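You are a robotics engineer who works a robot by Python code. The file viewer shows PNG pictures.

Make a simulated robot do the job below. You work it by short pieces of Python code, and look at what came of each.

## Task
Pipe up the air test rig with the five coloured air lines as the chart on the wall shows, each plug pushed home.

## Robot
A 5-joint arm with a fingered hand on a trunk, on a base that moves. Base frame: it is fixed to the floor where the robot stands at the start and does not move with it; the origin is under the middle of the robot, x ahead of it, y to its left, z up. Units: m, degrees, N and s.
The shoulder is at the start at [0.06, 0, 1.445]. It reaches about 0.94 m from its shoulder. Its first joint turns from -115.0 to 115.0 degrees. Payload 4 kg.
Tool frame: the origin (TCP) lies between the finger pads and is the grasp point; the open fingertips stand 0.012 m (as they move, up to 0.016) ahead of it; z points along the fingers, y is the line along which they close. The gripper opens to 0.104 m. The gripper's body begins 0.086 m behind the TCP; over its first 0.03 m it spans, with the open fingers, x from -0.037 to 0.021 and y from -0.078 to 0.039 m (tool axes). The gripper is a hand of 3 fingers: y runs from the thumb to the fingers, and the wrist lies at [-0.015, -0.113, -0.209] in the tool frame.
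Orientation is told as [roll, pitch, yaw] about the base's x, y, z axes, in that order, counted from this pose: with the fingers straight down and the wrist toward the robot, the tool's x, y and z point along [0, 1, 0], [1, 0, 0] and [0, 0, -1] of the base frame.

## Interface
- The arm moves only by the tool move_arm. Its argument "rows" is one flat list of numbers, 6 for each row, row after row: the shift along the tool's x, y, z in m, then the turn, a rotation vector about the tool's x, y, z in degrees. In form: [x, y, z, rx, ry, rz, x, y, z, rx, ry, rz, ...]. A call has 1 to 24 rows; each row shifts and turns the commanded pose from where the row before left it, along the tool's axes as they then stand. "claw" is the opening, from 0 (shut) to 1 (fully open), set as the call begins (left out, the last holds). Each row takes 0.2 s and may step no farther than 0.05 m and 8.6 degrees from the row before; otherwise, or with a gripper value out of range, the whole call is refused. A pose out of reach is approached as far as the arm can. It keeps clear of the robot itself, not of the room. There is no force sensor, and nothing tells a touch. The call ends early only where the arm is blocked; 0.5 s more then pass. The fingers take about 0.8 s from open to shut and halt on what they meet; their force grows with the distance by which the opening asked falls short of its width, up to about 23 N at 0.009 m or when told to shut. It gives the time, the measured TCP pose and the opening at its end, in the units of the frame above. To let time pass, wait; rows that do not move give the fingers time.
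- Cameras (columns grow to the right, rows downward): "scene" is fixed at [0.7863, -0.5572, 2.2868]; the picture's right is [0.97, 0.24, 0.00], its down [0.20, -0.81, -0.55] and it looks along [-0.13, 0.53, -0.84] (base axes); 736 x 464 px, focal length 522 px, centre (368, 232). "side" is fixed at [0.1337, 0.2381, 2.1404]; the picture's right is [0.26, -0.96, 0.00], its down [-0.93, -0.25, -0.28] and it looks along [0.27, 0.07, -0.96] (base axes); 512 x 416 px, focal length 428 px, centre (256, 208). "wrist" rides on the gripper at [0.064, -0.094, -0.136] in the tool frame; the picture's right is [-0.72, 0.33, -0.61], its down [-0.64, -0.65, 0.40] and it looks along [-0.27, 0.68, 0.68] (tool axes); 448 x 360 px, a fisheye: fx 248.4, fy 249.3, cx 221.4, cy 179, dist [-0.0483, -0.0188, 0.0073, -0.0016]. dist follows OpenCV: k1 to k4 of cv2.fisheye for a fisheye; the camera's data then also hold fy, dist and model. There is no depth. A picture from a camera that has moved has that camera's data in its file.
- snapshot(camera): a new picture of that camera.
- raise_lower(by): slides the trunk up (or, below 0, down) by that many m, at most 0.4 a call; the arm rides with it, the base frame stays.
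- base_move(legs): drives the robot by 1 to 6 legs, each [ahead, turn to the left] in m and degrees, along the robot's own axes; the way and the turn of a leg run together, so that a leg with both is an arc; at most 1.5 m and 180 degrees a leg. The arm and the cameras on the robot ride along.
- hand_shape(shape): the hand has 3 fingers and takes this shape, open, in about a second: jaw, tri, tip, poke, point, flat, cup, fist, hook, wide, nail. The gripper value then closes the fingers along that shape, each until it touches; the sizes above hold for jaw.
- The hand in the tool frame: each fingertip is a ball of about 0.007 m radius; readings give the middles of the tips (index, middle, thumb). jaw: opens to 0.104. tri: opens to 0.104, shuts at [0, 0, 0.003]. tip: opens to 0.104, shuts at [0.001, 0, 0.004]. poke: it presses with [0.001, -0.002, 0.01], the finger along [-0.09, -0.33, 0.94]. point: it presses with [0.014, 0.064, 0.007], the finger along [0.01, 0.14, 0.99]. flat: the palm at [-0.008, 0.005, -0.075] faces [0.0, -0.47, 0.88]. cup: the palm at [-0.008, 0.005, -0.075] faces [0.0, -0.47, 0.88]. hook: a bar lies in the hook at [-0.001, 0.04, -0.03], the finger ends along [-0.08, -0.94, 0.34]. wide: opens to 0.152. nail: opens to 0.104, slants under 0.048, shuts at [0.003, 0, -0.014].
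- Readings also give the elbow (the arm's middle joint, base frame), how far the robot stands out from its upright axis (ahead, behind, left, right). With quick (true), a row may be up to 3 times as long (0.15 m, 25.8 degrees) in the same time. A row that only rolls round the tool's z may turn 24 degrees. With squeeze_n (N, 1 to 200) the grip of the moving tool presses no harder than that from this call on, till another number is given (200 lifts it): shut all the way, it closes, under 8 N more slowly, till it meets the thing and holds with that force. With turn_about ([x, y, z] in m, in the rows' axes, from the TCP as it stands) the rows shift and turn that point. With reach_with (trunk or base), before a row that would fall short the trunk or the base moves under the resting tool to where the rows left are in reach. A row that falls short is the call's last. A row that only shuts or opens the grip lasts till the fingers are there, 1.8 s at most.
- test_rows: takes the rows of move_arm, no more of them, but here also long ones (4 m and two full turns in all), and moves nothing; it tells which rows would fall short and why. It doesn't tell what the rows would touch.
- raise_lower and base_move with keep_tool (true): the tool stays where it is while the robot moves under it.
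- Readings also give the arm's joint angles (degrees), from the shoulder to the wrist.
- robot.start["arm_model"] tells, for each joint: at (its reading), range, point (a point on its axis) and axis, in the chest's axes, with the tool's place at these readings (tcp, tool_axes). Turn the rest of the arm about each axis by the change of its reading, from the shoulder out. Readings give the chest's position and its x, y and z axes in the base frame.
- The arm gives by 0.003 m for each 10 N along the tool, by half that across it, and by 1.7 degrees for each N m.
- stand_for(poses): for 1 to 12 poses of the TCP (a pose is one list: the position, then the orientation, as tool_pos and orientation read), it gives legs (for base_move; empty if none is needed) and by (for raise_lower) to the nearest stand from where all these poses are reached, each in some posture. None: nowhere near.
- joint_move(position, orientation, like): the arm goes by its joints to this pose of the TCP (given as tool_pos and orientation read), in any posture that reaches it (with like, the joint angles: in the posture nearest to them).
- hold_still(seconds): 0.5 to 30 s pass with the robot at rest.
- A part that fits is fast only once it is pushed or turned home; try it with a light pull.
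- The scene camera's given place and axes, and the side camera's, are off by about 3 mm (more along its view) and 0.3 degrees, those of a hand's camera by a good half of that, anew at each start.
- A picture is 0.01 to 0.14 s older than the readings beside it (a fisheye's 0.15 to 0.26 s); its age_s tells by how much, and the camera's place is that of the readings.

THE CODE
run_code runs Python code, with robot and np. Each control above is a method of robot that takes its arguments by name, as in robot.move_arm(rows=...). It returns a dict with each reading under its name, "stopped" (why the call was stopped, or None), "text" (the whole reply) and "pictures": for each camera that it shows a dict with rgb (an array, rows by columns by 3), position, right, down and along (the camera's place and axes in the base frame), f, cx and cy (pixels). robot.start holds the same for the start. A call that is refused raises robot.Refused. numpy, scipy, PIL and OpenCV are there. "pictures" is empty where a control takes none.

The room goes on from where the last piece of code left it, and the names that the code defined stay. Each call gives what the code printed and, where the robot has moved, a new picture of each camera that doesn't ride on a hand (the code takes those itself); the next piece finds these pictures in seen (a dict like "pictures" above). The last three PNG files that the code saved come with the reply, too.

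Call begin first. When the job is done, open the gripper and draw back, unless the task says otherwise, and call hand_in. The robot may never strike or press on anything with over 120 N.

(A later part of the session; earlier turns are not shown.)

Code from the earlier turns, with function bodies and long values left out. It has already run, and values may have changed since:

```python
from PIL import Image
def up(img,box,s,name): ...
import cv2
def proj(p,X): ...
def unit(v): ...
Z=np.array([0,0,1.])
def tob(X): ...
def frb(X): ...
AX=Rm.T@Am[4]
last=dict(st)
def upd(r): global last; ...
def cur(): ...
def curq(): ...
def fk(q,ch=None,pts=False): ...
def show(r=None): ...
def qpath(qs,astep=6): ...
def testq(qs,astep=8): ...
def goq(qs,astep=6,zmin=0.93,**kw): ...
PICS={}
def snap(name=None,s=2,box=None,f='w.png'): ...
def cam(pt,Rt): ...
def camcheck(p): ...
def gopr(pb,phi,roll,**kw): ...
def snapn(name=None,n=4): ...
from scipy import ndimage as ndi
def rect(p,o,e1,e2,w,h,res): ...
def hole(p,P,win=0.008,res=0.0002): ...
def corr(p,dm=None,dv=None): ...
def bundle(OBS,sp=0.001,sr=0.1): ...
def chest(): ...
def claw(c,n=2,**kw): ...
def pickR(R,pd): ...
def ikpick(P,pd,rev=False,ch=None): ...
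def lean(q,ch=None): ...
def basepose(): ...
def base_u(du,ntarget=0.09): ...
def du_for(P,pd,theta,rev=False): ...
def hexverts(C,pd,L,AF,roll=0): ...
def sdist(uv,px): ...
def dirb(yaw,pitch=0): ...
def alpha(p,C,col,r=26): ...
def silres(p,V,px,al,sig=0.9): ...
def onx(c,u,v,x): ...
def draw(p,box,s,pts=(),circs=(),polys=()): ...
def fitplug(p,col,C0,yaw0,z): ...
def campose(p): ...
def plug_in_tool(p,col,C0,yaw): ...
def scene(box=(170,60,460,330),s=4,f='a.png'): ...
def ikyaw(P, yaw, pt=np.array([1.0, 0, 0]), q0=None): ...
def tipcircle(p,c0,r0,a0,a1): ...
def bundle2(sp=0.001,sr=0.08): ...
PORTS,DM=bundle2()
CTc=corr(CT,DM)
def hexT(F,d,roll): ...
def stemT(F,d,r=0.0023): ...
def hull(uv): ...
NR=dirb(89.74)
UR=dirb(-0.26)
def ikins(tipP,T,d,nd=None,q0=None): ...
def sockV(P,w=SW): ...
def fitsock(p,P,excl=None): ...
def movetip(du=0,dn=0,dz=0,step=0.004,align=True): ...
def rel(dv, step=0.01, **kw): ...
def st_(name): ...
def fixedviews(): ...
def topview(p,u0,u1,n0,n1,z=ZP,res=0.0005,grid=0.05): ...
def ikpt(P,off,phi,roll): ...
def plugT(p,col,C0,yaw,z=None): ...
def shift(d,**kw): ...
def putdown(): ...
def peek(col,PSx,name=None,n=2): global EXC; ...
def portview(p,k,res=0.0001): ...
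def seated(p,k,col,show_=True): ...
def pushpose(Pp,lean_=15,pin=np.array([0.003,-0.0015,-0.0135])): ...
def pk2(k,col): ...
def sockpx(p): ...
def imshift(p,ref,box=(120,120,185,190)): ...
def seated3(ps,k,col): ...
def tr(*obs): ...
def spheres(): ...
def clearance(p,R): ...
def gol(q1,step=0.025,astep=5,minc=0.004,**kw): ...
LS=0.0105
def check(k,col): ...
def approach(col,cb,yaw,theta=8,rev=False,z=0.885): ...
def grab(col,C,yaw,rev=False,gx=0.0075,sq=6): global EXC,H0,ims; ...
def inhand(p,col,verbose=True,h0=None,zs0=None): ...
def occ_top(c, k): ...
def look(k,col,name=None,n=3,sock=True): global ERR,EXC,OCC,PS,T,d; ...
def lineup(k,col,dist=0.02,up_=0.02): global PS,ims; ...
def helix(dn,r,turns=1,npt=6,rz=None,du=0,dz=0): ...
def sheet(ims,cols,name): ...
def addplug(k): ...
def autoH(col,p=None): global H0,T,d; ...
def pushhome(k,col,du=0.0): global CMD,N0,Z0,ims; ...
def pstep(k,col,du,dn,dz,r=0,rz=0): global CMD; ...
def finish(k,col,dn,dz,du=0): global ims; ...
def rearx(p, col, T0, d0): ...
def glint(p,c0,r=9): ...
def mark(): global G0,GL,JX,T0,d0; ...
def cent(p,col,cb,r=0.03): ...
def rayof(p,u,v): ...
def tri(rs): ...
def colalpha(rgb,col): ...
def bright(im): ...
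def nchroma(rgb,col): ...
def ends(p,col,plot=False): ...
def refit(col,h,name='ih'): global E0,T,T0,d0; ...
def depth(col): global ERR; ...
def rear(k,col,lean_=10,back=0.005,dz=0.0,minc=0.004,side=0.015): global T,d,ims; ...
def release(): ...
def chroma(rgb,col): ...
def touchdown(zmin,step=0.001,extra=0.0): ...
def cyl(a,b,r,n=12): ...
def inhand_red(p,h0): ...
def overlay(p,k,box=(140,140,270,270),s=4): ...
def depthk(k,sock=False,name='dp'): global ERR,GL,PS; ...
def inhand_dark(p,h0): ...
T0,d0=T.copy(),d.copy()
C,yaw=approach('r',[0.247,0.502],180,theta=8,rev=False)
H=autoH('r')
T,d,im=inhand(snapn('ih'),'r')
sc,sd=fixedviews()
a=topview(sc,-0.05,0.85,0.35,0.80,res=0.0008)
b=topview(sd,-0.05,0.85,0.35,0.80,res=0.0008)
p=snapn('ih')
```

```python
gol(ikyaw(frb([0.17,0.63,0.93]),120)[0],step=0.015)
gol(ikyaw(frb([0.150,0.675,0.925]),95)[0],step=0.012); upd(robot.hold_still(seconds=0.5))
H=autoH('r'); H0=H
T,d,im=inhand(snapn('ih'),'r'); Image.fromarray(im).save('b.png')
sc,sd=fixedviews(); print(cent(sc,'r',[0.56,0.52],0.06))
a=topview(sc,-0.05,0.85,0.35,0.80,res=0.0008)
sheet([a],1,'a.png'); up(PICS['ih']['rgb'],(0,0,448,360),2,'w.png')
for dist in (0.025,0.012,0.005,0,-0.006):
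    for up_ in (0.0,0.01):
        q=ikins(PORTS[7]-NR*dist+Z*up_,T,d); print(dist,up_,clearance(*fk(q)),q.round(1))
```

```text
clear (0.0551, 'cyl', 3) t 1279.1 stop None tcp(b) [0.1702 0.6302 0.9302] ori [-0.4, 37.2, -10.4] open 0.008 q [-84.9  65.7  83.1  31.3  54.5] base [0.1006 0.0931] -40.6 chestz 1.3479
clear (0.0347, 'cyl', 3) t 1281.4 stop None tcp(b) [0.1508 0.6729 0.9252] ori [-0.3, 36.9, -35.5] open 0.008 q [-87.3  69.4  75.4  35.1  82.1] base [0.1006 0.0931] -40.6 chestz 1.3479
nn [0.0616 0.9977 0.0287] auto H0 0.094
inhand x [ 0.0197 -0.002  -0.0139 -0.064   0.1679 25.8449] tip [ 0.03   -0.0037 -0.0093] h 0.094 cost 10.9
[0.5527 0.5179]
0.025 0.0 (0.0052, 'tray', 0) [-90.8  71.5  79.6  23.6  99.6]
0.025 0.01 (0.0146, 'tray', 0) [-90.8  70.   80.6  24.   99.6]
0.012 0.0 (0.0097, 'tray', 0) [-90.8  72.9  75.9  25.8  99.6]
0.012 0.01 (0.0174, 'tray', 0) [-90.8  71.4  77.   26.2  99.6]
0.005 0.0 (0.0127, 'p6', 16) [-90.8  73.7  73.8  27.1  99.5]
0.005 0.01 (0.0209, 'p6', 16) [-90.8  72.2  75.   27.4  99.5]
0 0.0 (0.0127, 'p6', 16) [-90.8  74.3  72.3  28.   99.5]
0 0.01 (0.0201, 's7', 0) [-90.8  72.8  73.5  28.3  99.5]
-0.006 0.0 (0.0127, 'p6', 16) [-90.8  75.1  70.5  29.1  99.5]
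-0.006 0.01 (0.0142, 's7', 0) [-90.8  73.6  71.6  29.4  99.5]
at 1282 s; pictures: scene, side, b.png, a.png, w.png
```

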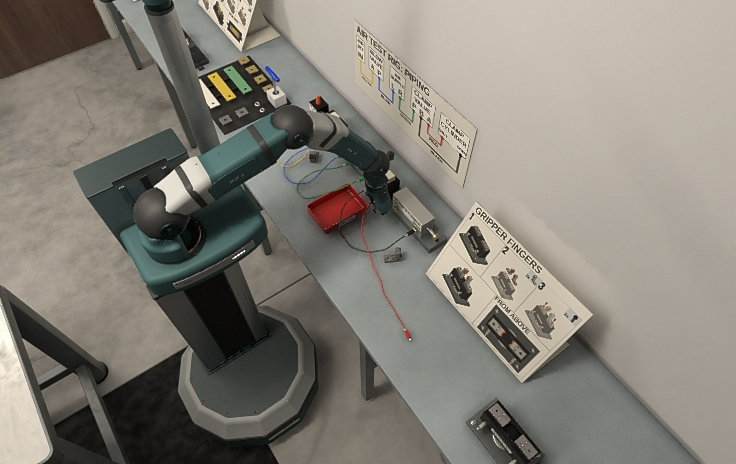

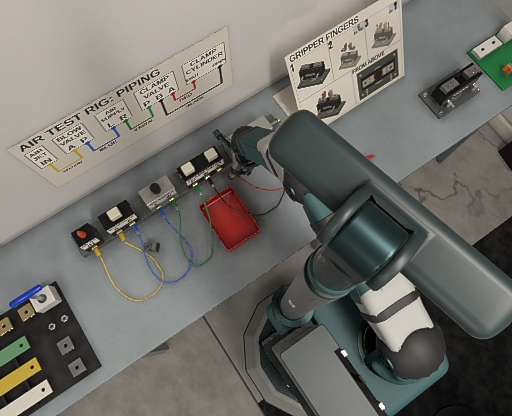

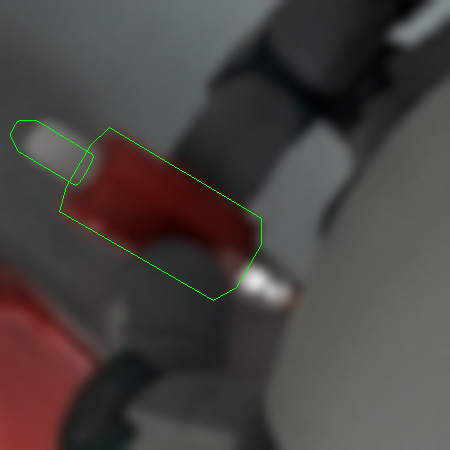

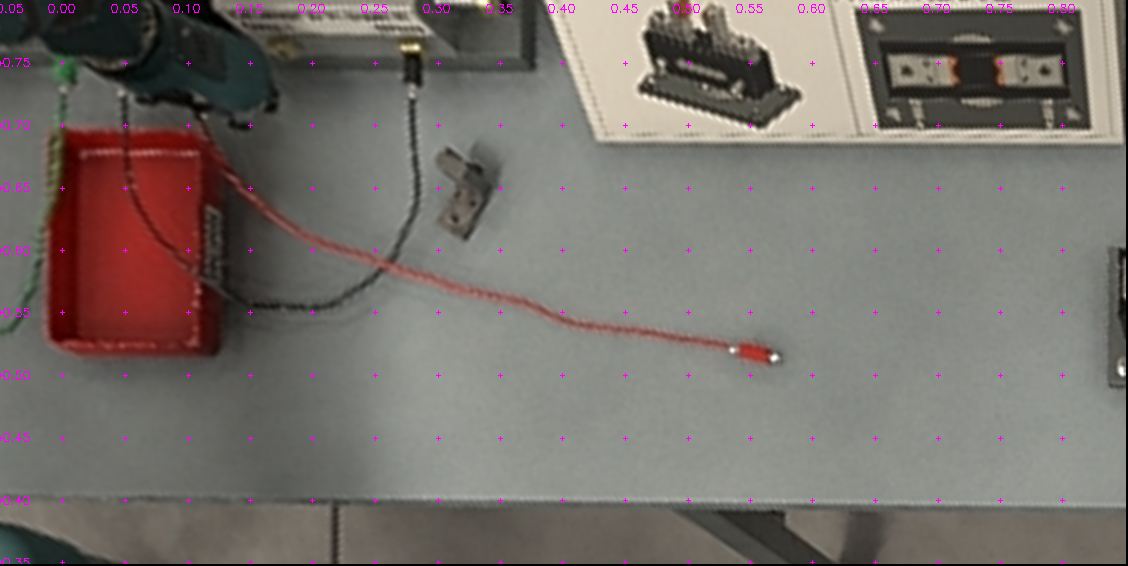

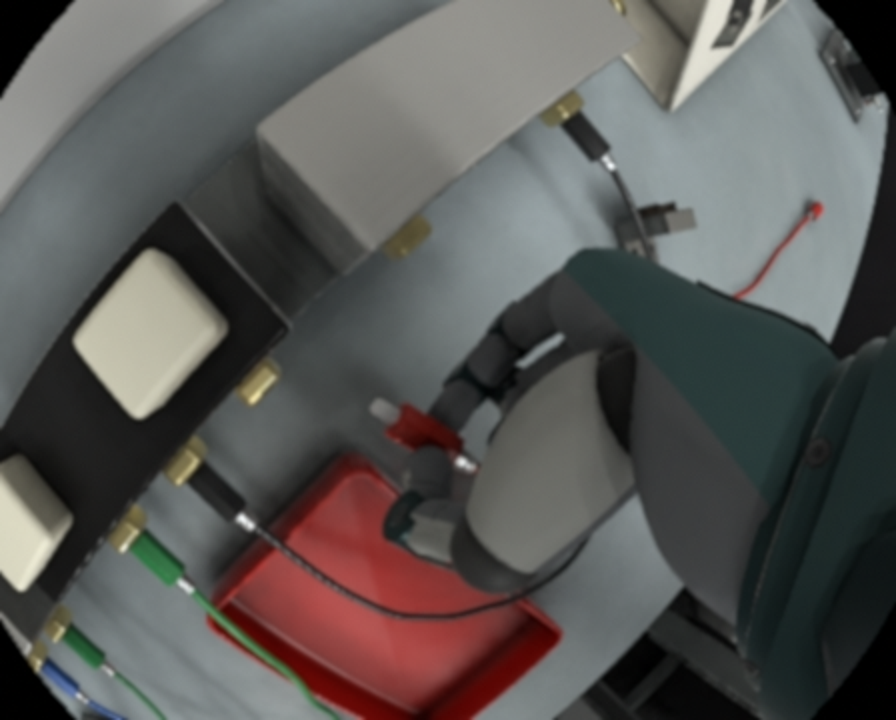

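```python
H0=0.08
T,d,im=inhand(PICS['ih'],'r'); mark()
PS=PORTS[7].copy()
gol(ikins(PORTS[7]-NR*0.013+Z*0.018,T,d),step=0.01); gol(ikins(PORTS[7]-NR*0.011,T,d),step=0.008); upd(robot.hold_still(seconds=0.5))
ims=[depthk(7,sock=True)]
movetip(-ERR[0],0,-ERR[2]); ims.append(depthk(7,sock=True))
sheet(ims,3,'a.png')
sc,sd=fixedviews(); print(cent(sc,'r',[0.54,0.52],0.06))
```

```text
inhand x [ 0.0197 -0.002  -0.0139 -0.0739  0.1574 26.3128] tip [ 0.0301 -0.004  -0.0097] h 0.080 cost 10.7
glint [230.6726 230.7967] 211.24296227336959 [-1.2136 -0.6871]
clear (0.0241, 'tray', 0) t 1283.5 stop None tcp(b) [0.1192 0.6879 0.9113] ori [5.2, 37.6, -46.4] open 0.008 q [-90.9  70.2  77.5  27.7  99.9] base [0.1006 0.0931] -40.6 chestz 1.3479
clear (0.0103, 'tray', 0) t 1284.6 stop None tcp(b) [0.121  0.6893 0.8915] ori [5.2, 37.6, -46.4] open 0.008 q [-90.7  73.2  74.9  27.3  99.8] base [0.1006 0.0931] -40.6 chestz 1.3479
sock [ 0.0893 -0.8693 16.6051] slid -0.5 lat 0.1 (225) tip [ 1.4 -9.6  0.2] tcp [121.4 689.9 892.4] ft [  3.7  10.2 -14.    3.  -13.3 -14.7] (0.0101, 'tray')
sock [ 0.0659  0.0334 16.6222] slid -0.5 lat 0.1 (211) tip [ -0.2 -10.   -0.8] tcp [119.7 690.6 891.4] ft [  3.7  10.2 -14.    3.  -13.3 -14.7] (0.0095, 'tray')
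[0.5171 0.5253]
at 1286 s; pictures: scene, side, a.png
```

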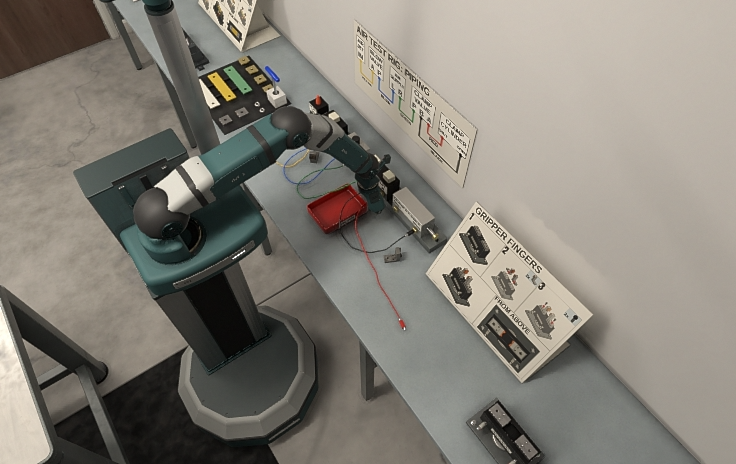

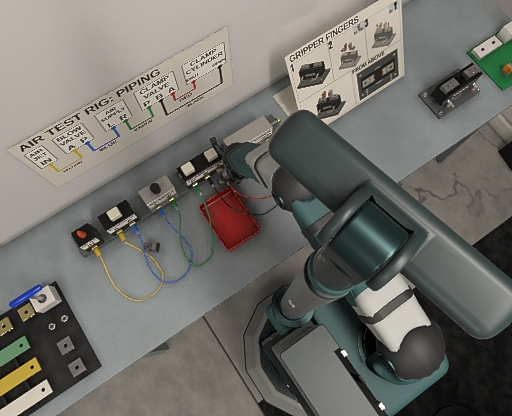

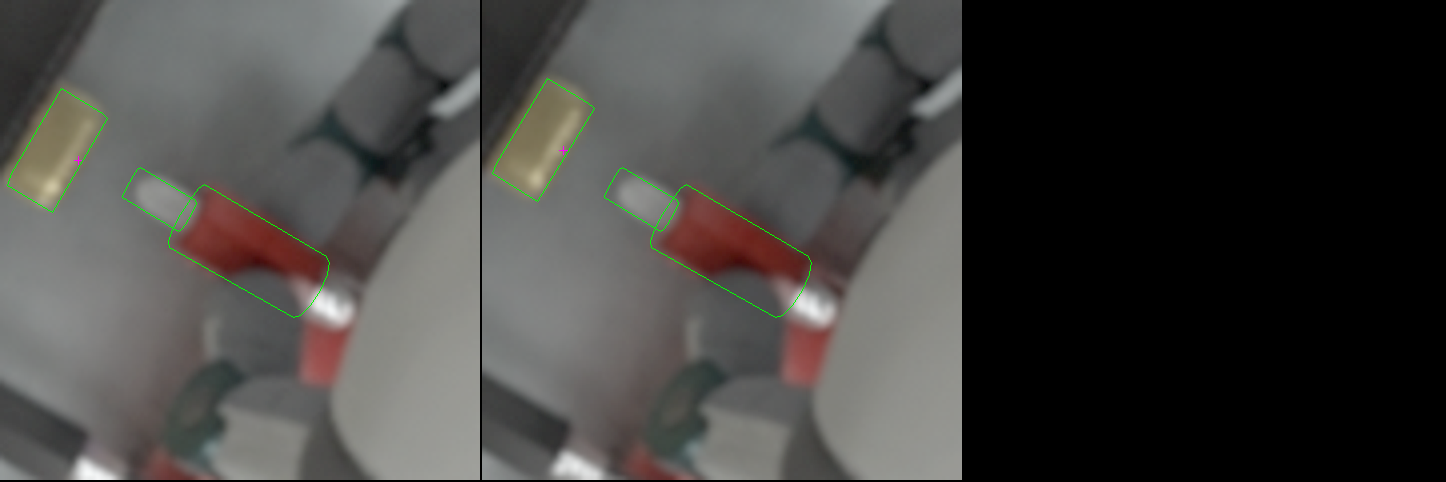

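```python
ims=[]
movetip(-ERR[0],0.007,-ERR[2]+0.0008); ims.append(depthk(7,sock=True))
movetip(-ERR[0],-ERR[1]+0.0005,-ERR[2]+0.0008); ims.append(depthk(7))
movetip(0,0.002,0,align=False); ims.append(depthk(7))
helix(0.0015,0.0007,rz=0.0012); ims.append(depthk(7))
sheet(ims,4,'a.png')
```

```text
sock [-0.3454 -0.1118 16.8839] slid -0.4 lat 0.1 (209) tip [ 0.6 -3.3  1.6] tcp [120.1 697.4 893.9] ft [  3.7  10.2 -14.    3.  -13.3 -14.7] (0.0139, 'p6')
slid -0.4 lat 0.1 (203) tip [-0.2  0.6 -0. ] tcp [119.7 701.5 892.3] ft [  3.7  10.2 -14.    3.  -13.3 -14.7] (0.0118, 'p6')
slid -0.9 lat -0.0 (185) tip [0.1 0.6 0.2] tcp [119.9 702.  892.5] ft [  3.7  10.2 -14.    1.8 -12.3 -15. ] (0.0132, 'p6')
slid -2.5 lat -0.1 (202) tip [-0.4  0.5 -0.1] tcp [119.4 703.5 892.2] ft [  3.7  10.2 -14.    1.8 -12.3 -15. ] (0.0117, 'p6')
at 1292 s; pictures: scene, side, a.png
```

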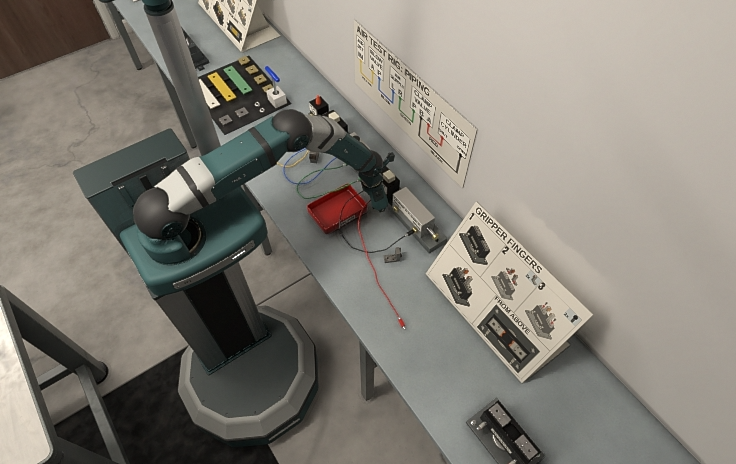

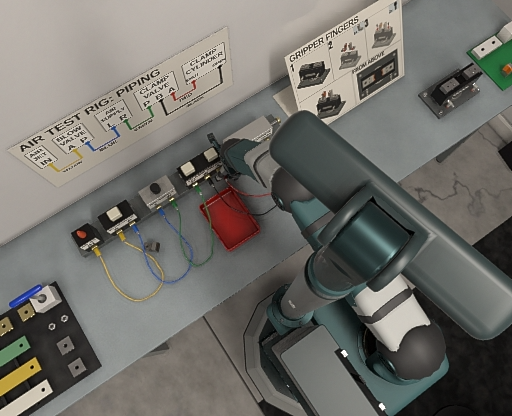

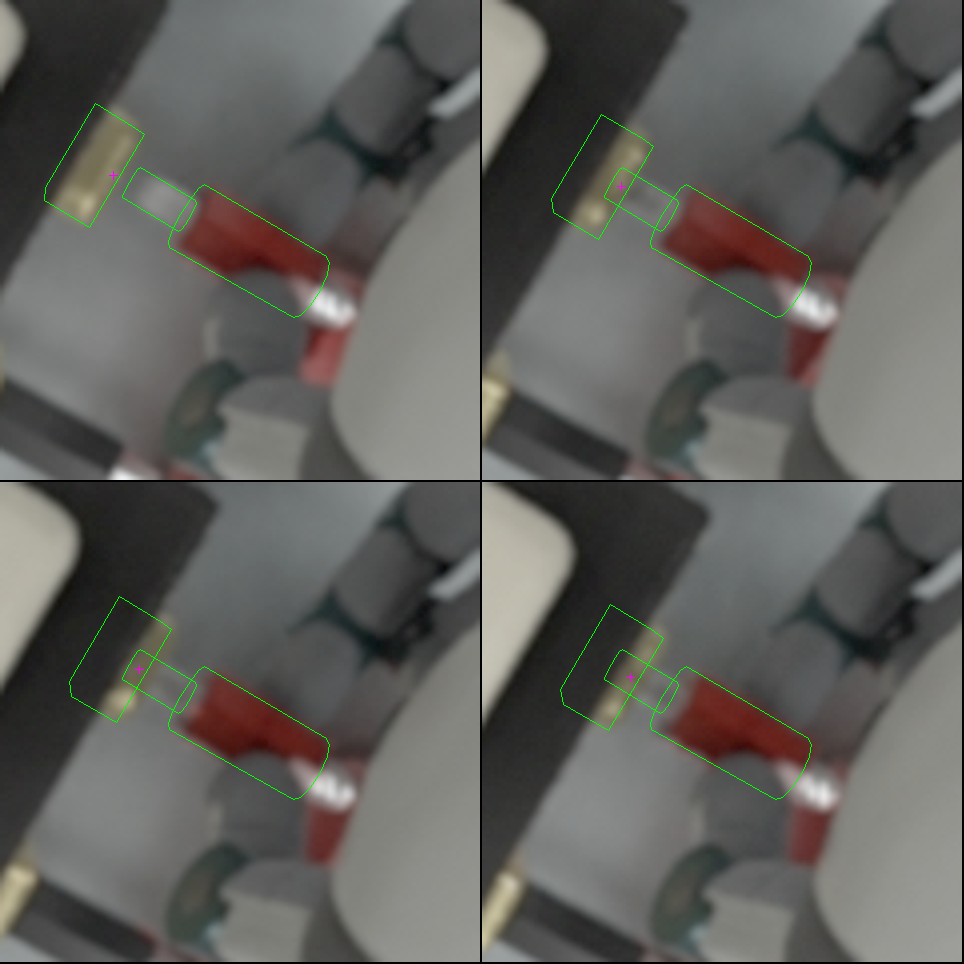

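```python
movetip(0,-0.008,0.0,align=False)
p=snapn('ih',4)
c=corr(p,DM)
tr=hull(proj(c,frb([[u,n,z] for u in (0.01,0.133) for n in (0.60,0.680) for z in (0.85,0.887)])))
EXC=tr
print(autoH('r',p))
T,d,im=inhand(p,'r'); EXC=None
mark()
ims=[cv2.resize(bright(im),(480,480)),depthk(7,sock=True)]
sheet(ims,3,'a.png')
```

```text
nn [0.0087 0.9996 0.0261] auto H0 0.201
0.2010362165154694
inhand x [ 0.0186 -0.0013 -0.0132 -0.0829  0.1644 26.0632] tip [ 0.0289 -0.0035 -0.009 ] h 0.080 cost 8.1
glint [231.294  231.3842] 207.84732714528323 [-1.211 -0.667]
sock [ 0.4746  0.7405 17.0786] slid 0.0 lat 0.0 (212) tip [ 0.1 -3.3 -0.4] tcp [120.2 697.9 892.8] ft [  3.7  10.2 -14.    3.5 -12.8 -14.6] (0.0123, 'p6')
at 1293 s; pictures: scene, side, a.png
```

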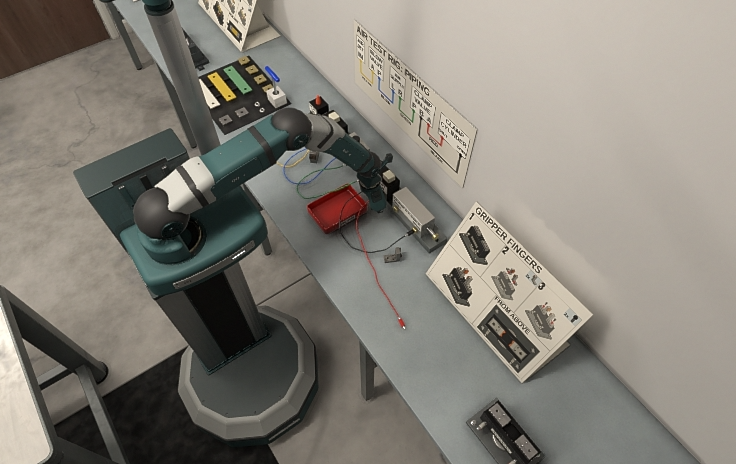

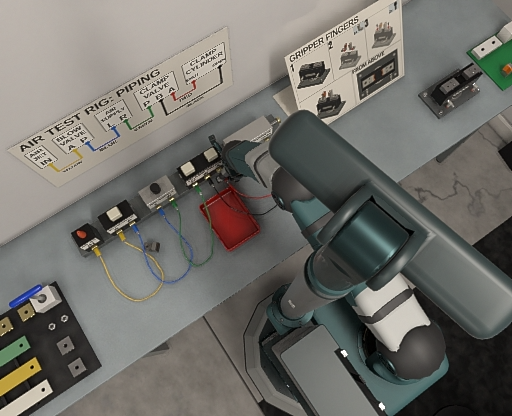

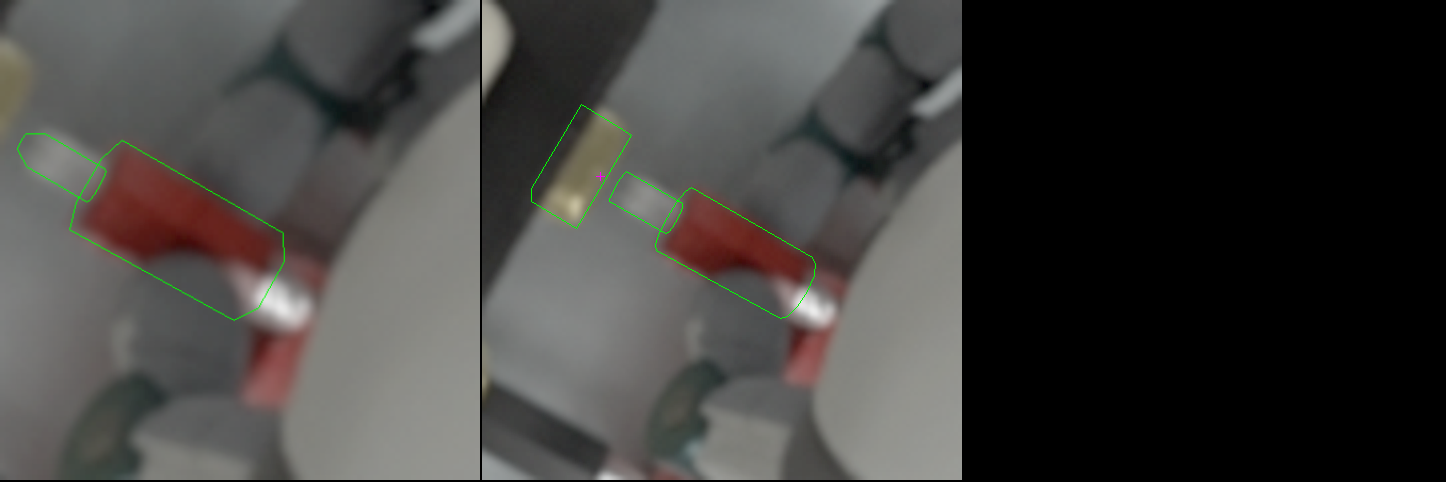

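```python
H0=0.125
EXC=tr; T,d,im=inhand(PICS['ih'],'r'); EXC=None; mark()
PS=0.5*(PS+PORTS[7]); ims=[]
q=ikins(PS-NR*0.004+Z*0.0008,T,d); print(q,clearance(*fk(q))); gol(q,step=0.004,astep=2); upd(robot.hold_still(seconds=0.5))
ims.append(depthk(7,sock=True))
movetip(-ERR[0],-ERR[1]-0.0005,-ERR[2]+0.0008); ims.append(depthk(7))
helix(0.002,0.0007,rz=0.0012); ims.append(depthk(7))
helix(0.0015,0.0007,rz=0.0012); ims.append(depthk(7))
sheet(ims,4,'a.png')
```

```text
inhand x [ 0.0185 -0.0013 -0.0133 -0.0592  0.2046 26.159 ] tip [ 0.0287 -0.0028 -0.008 ] h 0.125 cost 8.4
glint [231.294  231.3842] 207.84732714528323 [-1.2347 -0.6761]
[-90.7368  73.0192  75.4195  24.3848 100.521 ] (0.0141, 'p6', 16)
clear (0.0132, 'p6', 16) t 1293.4 stop None tcp(b) [0.1209 0.6996 0.8938] ori [8.6, 37.8, -44.7] open 0.008 q [-90.7  72.8  75.7  24.1 100.2] base [0.1006 0.0931] -40.6 chestz 1.3479
sock [ 0.8924 -1.2848 16.8425] slid 0.2 lat 0.0 (198) tip [ 1.2 -2.   1.2] tcp [121.7 699.1 894.2] ft [  3.7  10.2 -14.    3.5 -12.8 -14.6] (0.0143, 'p6')
slid 0.3 lat -0.1 (190) tip [-1.5 -0.3  0.6] tcp [119.4 700.5 893.7] ft [  3.7  10.2 -14.    3.5 -12.8 -14.6] (0.0137, 'p6')
slid -2.4 lat 0.2 (227) tip [-2.  -2.1  0.1] tcp [118.9 701.5 893.2] ft [  3.7  10.2 -14.    3.5 -12.8 -14.6] (0.0113, 'p6')
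slid -0.6 lat 0.0 (206) tip [-1.2  2.4  0.9] tcp [119.7 704.2 894. ] ft [  3.7  10.2 -14.    3.5 -12.8 -14.6] (0.0151, 'p6')
at 1300 s; pictures: scene, side, a.png
```

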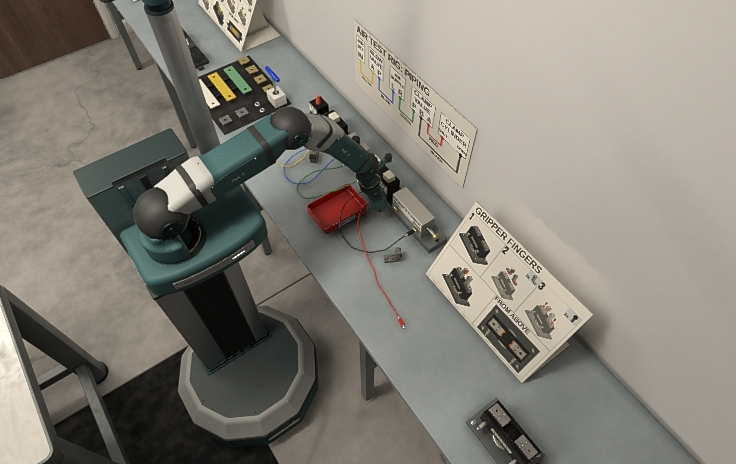

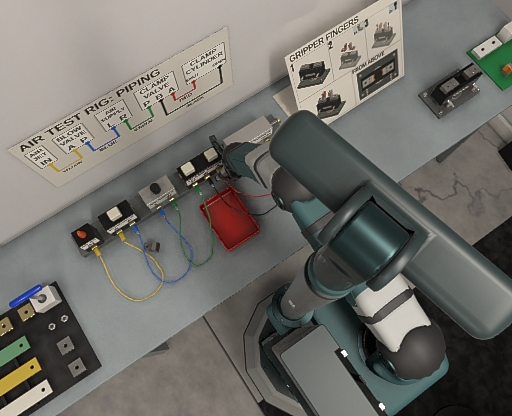

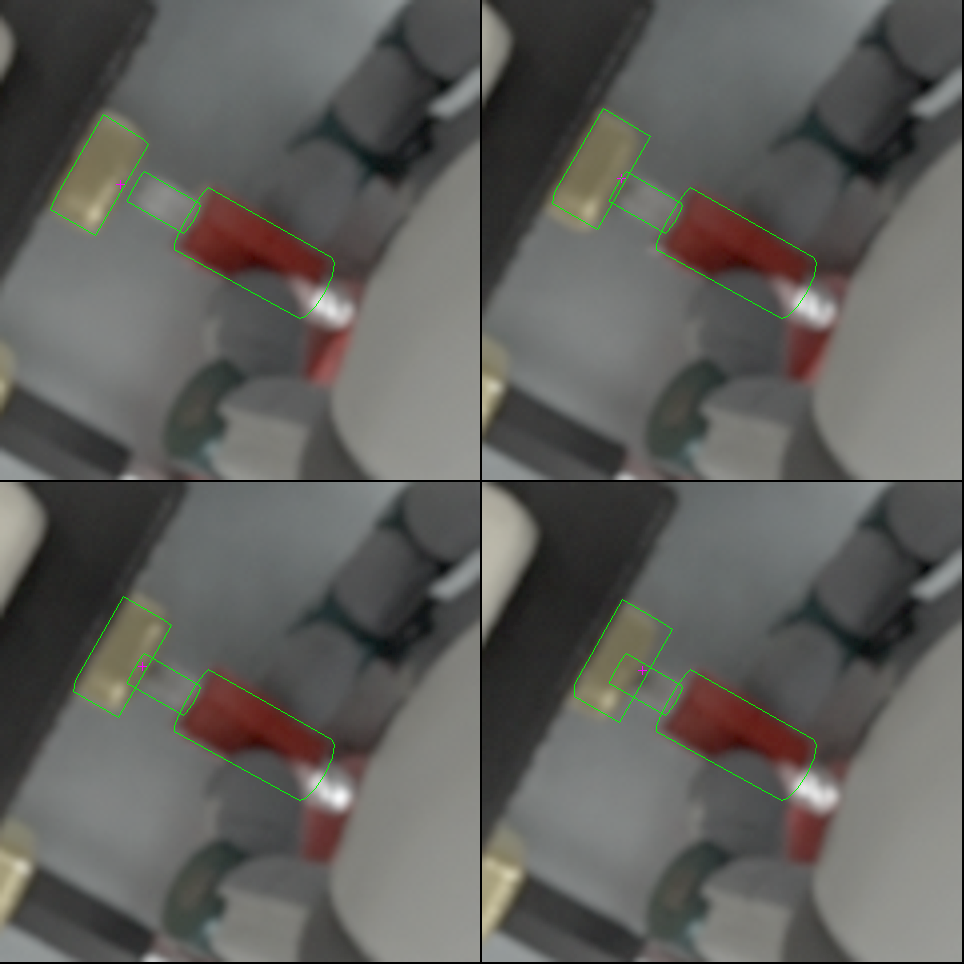

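```python
def frontedge(p,col):
    F=T0-d0*LS; ss=np.arange(-0.008,0.005,0.0001); ey=unit(np.cross(AX,d0)); ch=nchroma(p['rgb'],col); prof=0
    for oy in (-0.002,0,0.002):
        uv=proj(CTc,F+ss[:,None]*d0+ey*oy-AX*0.004); prof=prof+ndi.map_coordinates(ch,[uv[:,1],uv[:,0]],order=1)/3
    hi=prof[:25].mean(); lo=prof[-20:].min(); i=np.argmax(prof<(hi+lo)/2); return ss[i]
def depthr(k,col='r'):
    global ERR,PS
    p=snapn('dp',3); s=frontedge(p,col)-FE0; t,R=campose(p); Tn=T0+d0*s; F=Tn-d0*LS
    Ps,x=fitsock(p,PORTS[k],proj(CTc,np.r_[hexT(F,d0,45),stemT(F,d0)])); tip=t+R@Tn; zt=0.5*(tip[2]+(cur()[0]+cur()[1]@Tn)[2])
    print('slid %.1f'%(s*1e3),'sock',(x*1e3).round(1),'tip-sock',(np.array([(tip-Ps)@UR,(tip-Ps)@NR,zt-Ps[2]])*1e3).round(1),'tcp',(tob(0.5*(t+cur()[0]))*1e3).round(1),'ft',(np.array(last['fingertips'])[[0,2]].ravel()*1e3).round(1),clearance(*cur())[:2])
    return bright(draw(p,(150,155,270,275),4))
FE0=frontedge(PICS['ih'],'r'); print(FE0)
ims=[depthr(7)]
helix(0.0015,0.0007,rz=0.0012,du=0.0005,dz=0.0005); ims.append(depthr(7))
helix(0.0015,0.0007,rz=0.0012); ims.append(depthr(7))
sheet(ims,4,'a.png')
```

```text
-0.00010000000000004797
slid -0.2 sock [-0.   0.2 17. ] tip-sock [-0.8  1.9  0.9] tcp [119.7 704.2 894. ] ft [  3.7  10.2 -14.    3.5 -12.8 -14.6] (0.0151, 'p6')
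slid 0.0 sock [-0.5 -0.2 17.4] tip-sock [-0.6  2.7  1.2] tcp [118.8 703.7 894.3] ft [  3.7  10.2 -14.    3.5 -12.8 -14.6] (0.0133, 'p6')
slid -0.4 sock [ 0.1 -0.7 17.5] tip-sock [-0.3  3.3  1. ] tcp [119.  705.3 894.1] ft [  3.7  10.2 -14.    2.1 -12.8 -15.2] (0.0128, 'p6')
at 1304 s; pictures: scene, side, a.png
```

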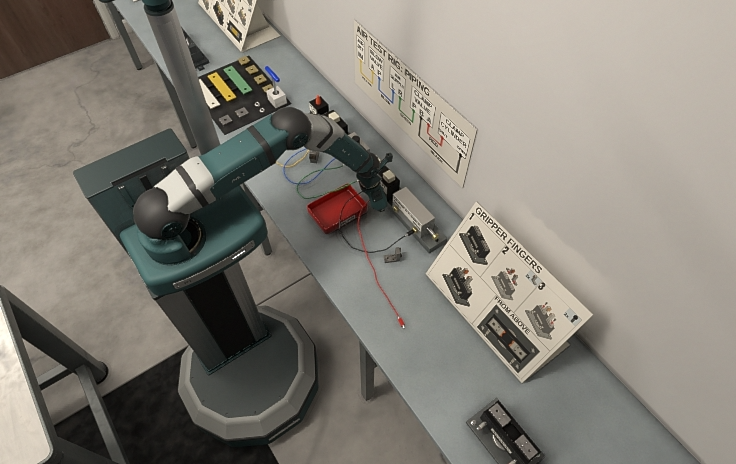

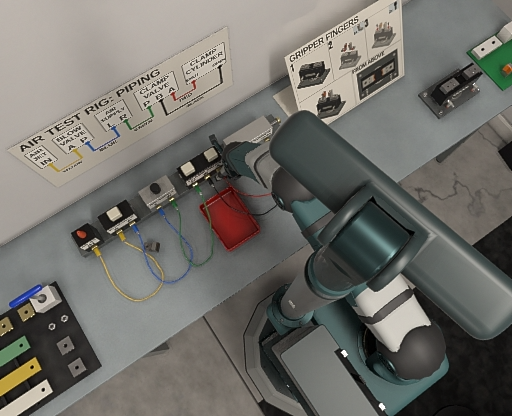

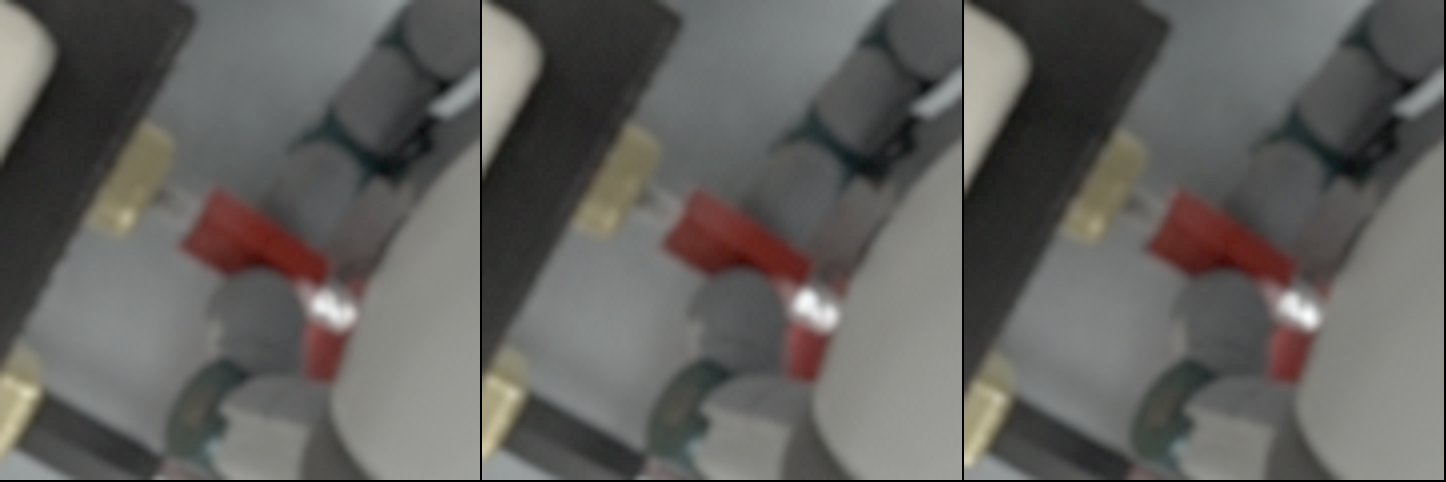

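```python
ims=[]
claw(0.0,n=2,squeeze_n=10)
helix(0.0012,0.001,rz=0.0015,du=0.0003,dz=0.0005); ims.append(depthr(7))
helix(0.0012,0.001,rz=0.0015,dz=0.0005); ims.append(depthr(7))
helix(0.0008,0.001,rz=0.0015); ims.append(depthr(7))
sheet(ims,4,'a.png')
```

```text
slid -0.9 sock [ 0.9 -0.2 17.4] tip-sock [ 0.5  3.7 -0.2] tcp [120.3 706.5 892.9] ft [  3.2   9.3 -13.6   2.  -12.6 -15.9] (0.0122, 'p6')
slid -0.6 sock [ 0.1  0.8 17.3] tip-sock [-0.4  4.7  2.1] tcp [119.6 707.6 895.3] ft [  3.6   8.8 -13.7   2.  -12.6 -15.9] (0.0146, 's7')
slid -0.9 sock [-0.3 -0.2 17.1] tip-sock [0.1 5.  1.1] tcp [120.2 707.7 894.3] ft [  3.6   8.8 -13.7   2.  -12.6 -15.9] (0.0142, 's7')
at 1311 s; pictures: scene, side, a.png
```

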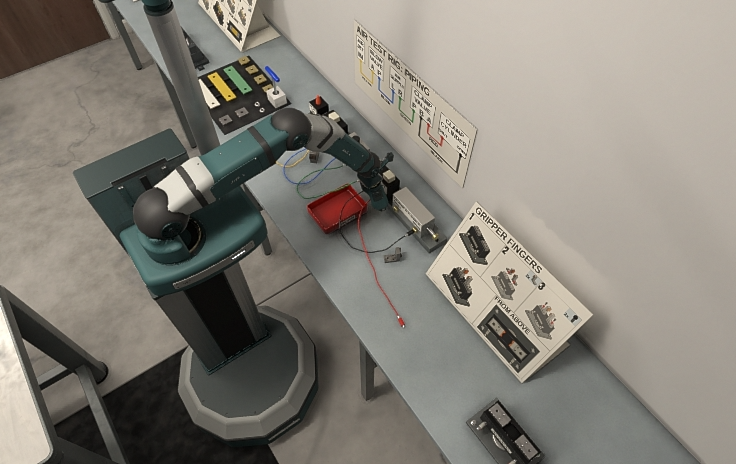

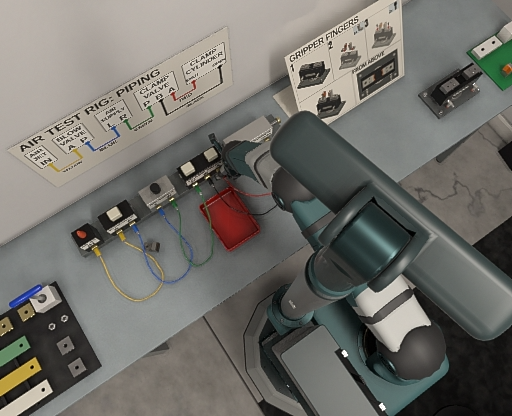

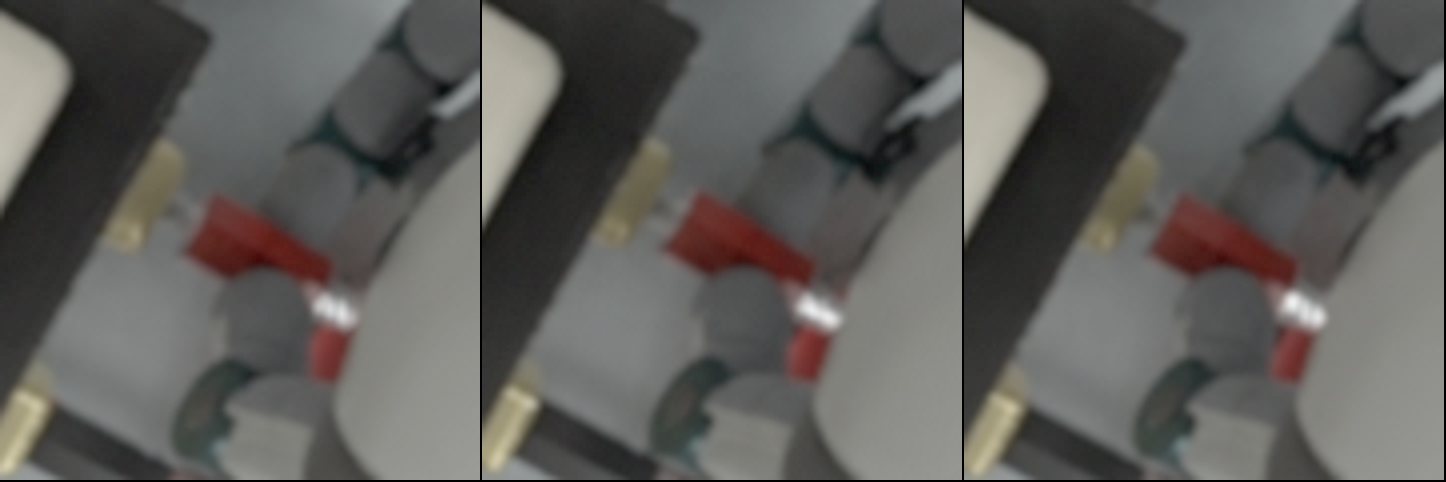

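```python
ims=[]
helix(0.001,0.001,rz=0.0015,dz=0.0003); ims.append(depthr(7))
helix(0.001,0.001,rz=0.0015); ims.append(depthr(7))
sheet(ims,4,'a.png')
```

```text
slid -0.8 sock [-0.4 -0.2 17.2] tip-sock [-0.3  5.4  1.4] tcp [119.8 708.  894.6] ft [  3.6   8.8 -13.7   4.  -12.7 -15. ] (0.0119, 's7')
slid -1.7 sock [-0.4 -0.3 17.1] tip-sock [0.3 5.8 1.3] tcp [120.5 709.4 894.4] ft [  3.6   8.8 -13.7   4.  -12.7 -15. ] (0.0104, 's7')
at 1315 s; pictures: scene, side, a.png
```

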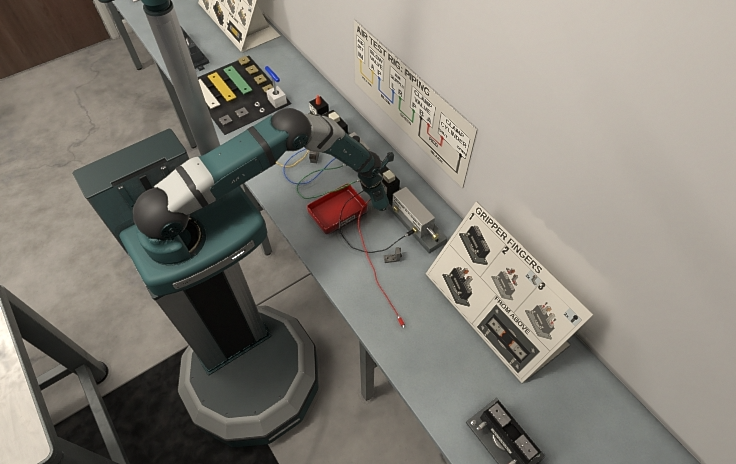

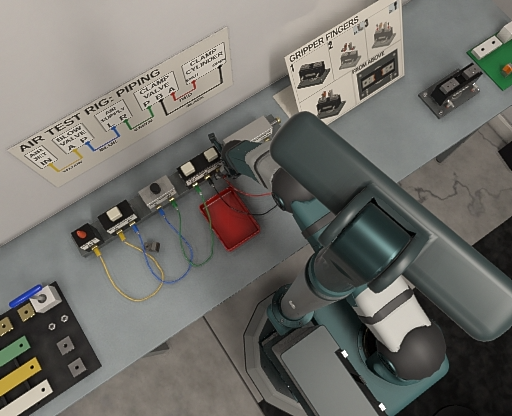

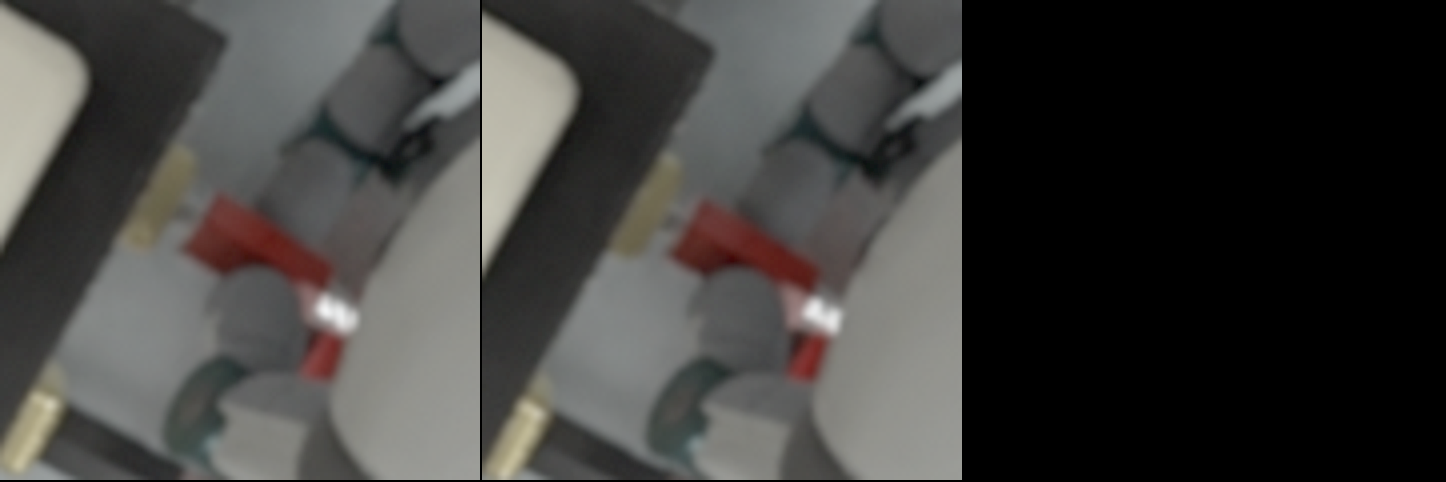

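```python
movetip(0,-0.003,-0.0005,align=False); release()
a=check(7,'r'); sheet([a],1,'a.png')
for lean_ in [3,5,7,9]:
    Pf=PORTS[7]-NR*(0.0045+0.024+0.0045)+0.0012*Z
    q,_,_=pushpose(Pf,lean_); print(lean_,clearance(*fk(q)),q)
sc,sd=fixedviews(); print(cent(sc,'r',[0.51,0.52],0.06))
```

```text
clear (0.0446, 's8', 14) t 1320.9 stop None tcp(b) [0.1352 0.6663 0.95  ] ori [-0.8, 37.0, -40.9] open 0.0227 q [-89.   64.6  80.5  35.2  88.8] base [0.1006 0.0931] -40.6 chestz 1.3478
gap 4.2 lat -0.3 yaw -3.7 sock [ 0.2458 -0.7402 15.3911]
3 (0.0146, 'p6', 16) [-90.4074  74.4722  70.8157  31.719   90.515 ]
5 (0.0147, 'p6', 16) [-90.4075  73.6797  73.067   28.2601  90.5162]
7 (0.0148, 'p6', 16) [-90.4075  72.9819  75.1929  24.8319  90.5181]
9 (0.0149, 'p6', 16) [-90.4076  72.3753  77.201   21.4303  90.5206]
[0.5096 0.5272]
at 1321 s; pictures: scene, side, a.png
```

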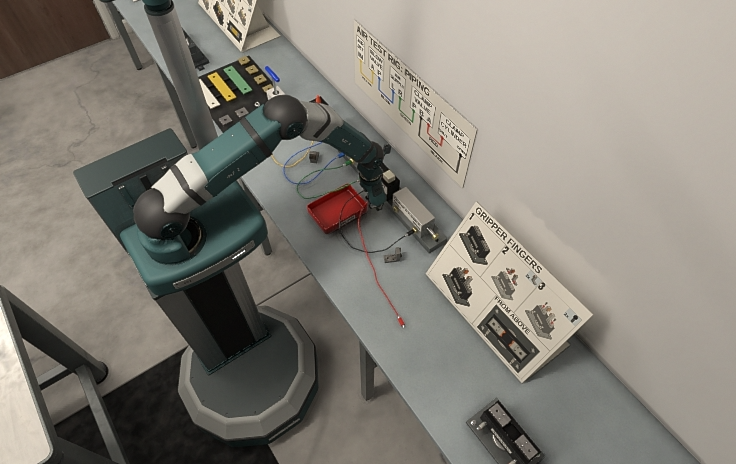

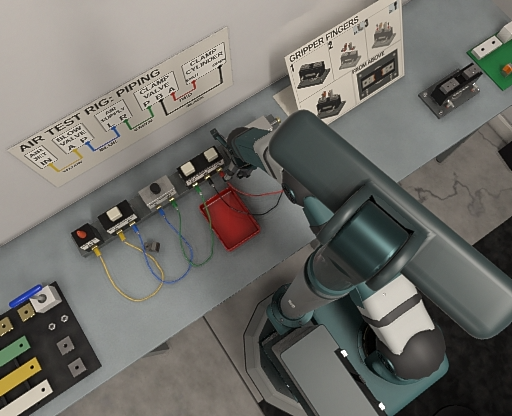

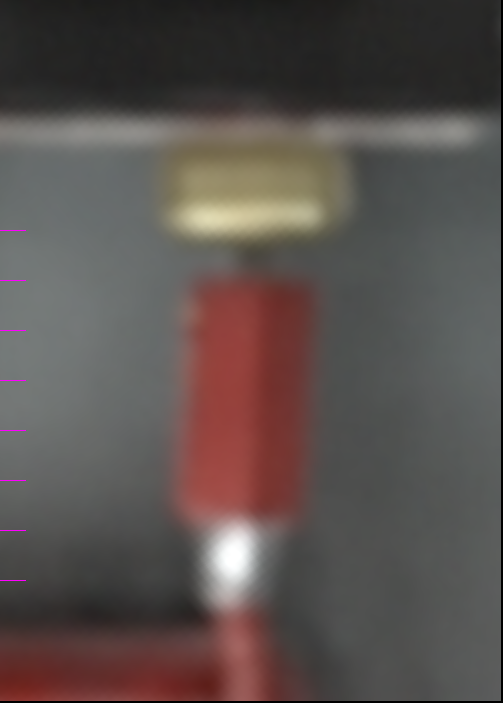

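```python
rear(7,'r',lean_=8,back=0.0045,dz=0.0005,minc=0.002,side=0.012)
sheet(ims,3,'a.png')
```

```text
clear (0.0305, 's8', 14) t 1322.5 stop None tcp(b) [0.1332 0.6836 0.9247] ori [9.5, 36.5, -34.4] open 0.0227 q [-89.2  67.2  82.5  22.3  88.9] base [0.1006 0.0931] -40.6 chestz 1.3478
gap 4.4 lat -0.7 yaw -3.7 sock [-0.2061 -0.9398 16.1307]
clear (0.0211, 's8', 14) t 1323.9 stop None tcp(b) [0.1307 0.6907 0.9146] ori [9.7, 36.6, -34.9] open 0.0227 q [-89.6  69.3  79.6  22.9  89.7] base [0.1006 0.0931] -40.6 chestz 1.3478
clear (0.0142, 'p6', 16) t 1325.1 stop None tcp(b) [0.117  0.6953 0.893 ] ori [9.5, 36.7, -35.0] open 0.0227 q [-90.8  72.9  75.9  23.1  90.9] base [0.1006 0.0931] -40.6 chestz 1.3478
gap 4.8 lat -0.1 yaw -2.7 sock [-0.2418 -0.5847 16.6027]
   ft [  2.1  19.4 -12.9   2.3 -19.4 -15.2] 0.0227 tcp [117.9695 695.4511 893.0397] None
pin err [ 0.0008 -0.0016  0.    ]
gap 4.9 lat -0.3 yaw -2.2 sock [-0.1519 -0.1391 16.5791]
   ft [  2.1  19.4 -12.9   2.3 -19.4 -15.2] 0.0227 tcp [118.6566 693.5677 893.8898] None
at 1327 s; pictures: scene, side, a.png
```

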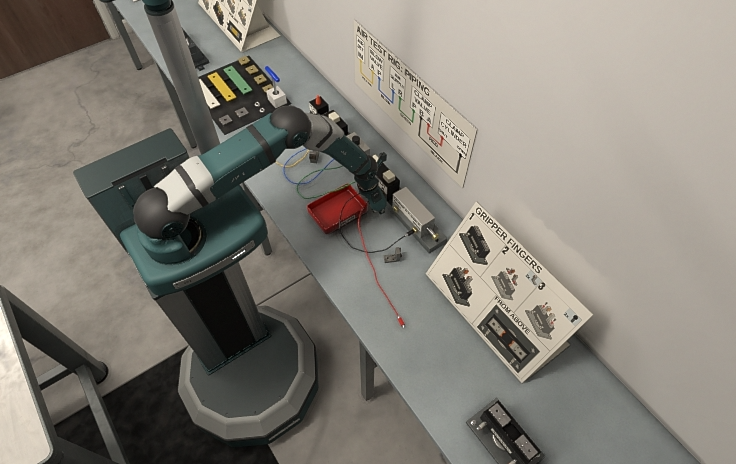

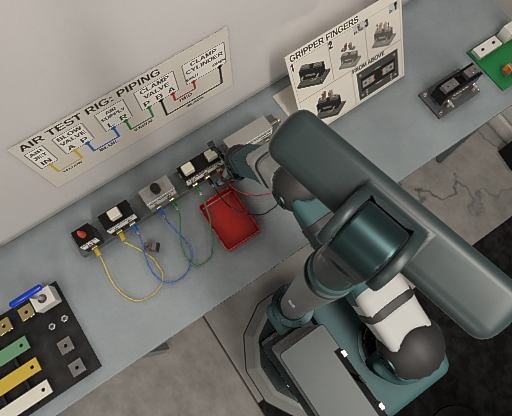

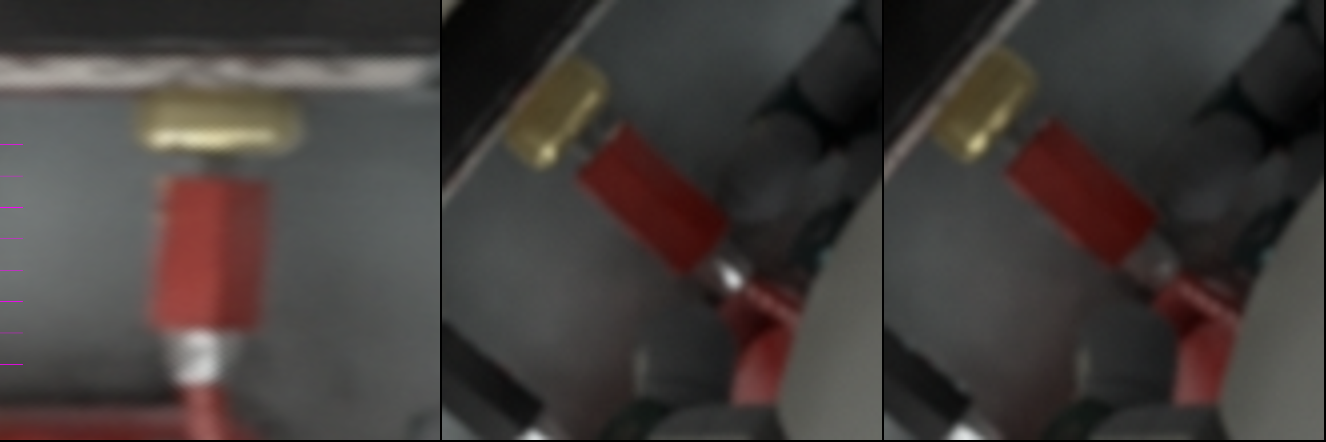

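```python
g=pushhome(7,'r',du=0.0008); sheet(ims,4,'a.png')
```

```text
gap 4.5 lat -0.3 yaw -1.1 sock [-0.0503 -0.6151 16.5739]
   ft [  3.9   6.2 -13.9   3.9 -11.3 -16. ] 0.002 tcp [118.934  692.451  891.7538] None
gap 4.5 lat -0.4 yaw -0.6 sock [ 0.4819 -0.1504 16.4939]
   ft [  3.9   6.2 -13.9   3.6 -10.7 -15.8] 0.0021 tcp [119.2972 693.3443 892.1203] None
   cmd [0.8 2.  0.7] defl n 1.4 z 0.1
gap 4.5 lat -0.3 yaw 0.2 sock [-0.3384 -0.3346 16.725 ]
   ft [  3.9   6.2 -13.9   2.1 -11.  -16. ] 0.002 tcp [118.9252 693.6222 892.0686] None
   cmd [0.8 4.  1.4] defl n 2.3 z 0.3
gap 4.5 lat -0.4 yaw 0.1 sock [ 1.1492 -0.8259 16.9966]
   ft [  3.8   5.2 -12.7   2.1 -11.  -16. ] 0.002 tcp [120.1855 693.4191 893.9974] None
   cmd [0.8 6.  2.1] defl n 4.3 z 0.1
gap 4.0 lat -0.3 yaw -0.6 sock [ 0.4277 -0.1095 16.9209]
   ft [  3.8   5.2 -12.7   2.1 -11.  -16. ] 0.0016 tcp [119.1897 694.3567 893.9113] None
   cmd [0.8 6.  4.1] defl n 3.8 z 1.3
gap 1.9 lat -0.4 yaw 1.0 sock [-0.061  -0.6813 16.6653]
   ft [  3.8   5.2 -12.7   2.1 -11.  -16. ] 0.0016 tcp [118.9385 695.3644 891.3817] None
   cmd [0.8 7.  1.1] defl n 3.6 z 1.2
gap 1.6 lat -0.1 yaw 0.0 sock [ 0.3114  0.5885 16.7095]
   ft [  3.8   5.2 -12.7   2.1 -11.  -16. ] 0.0016 tcp [119.6868 696.9376 894.8994] None
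   cmd [0.8 8.  4.1] defl n 3.2 z 0.9
at 1335 s; pictures: scene, side, a.png
```

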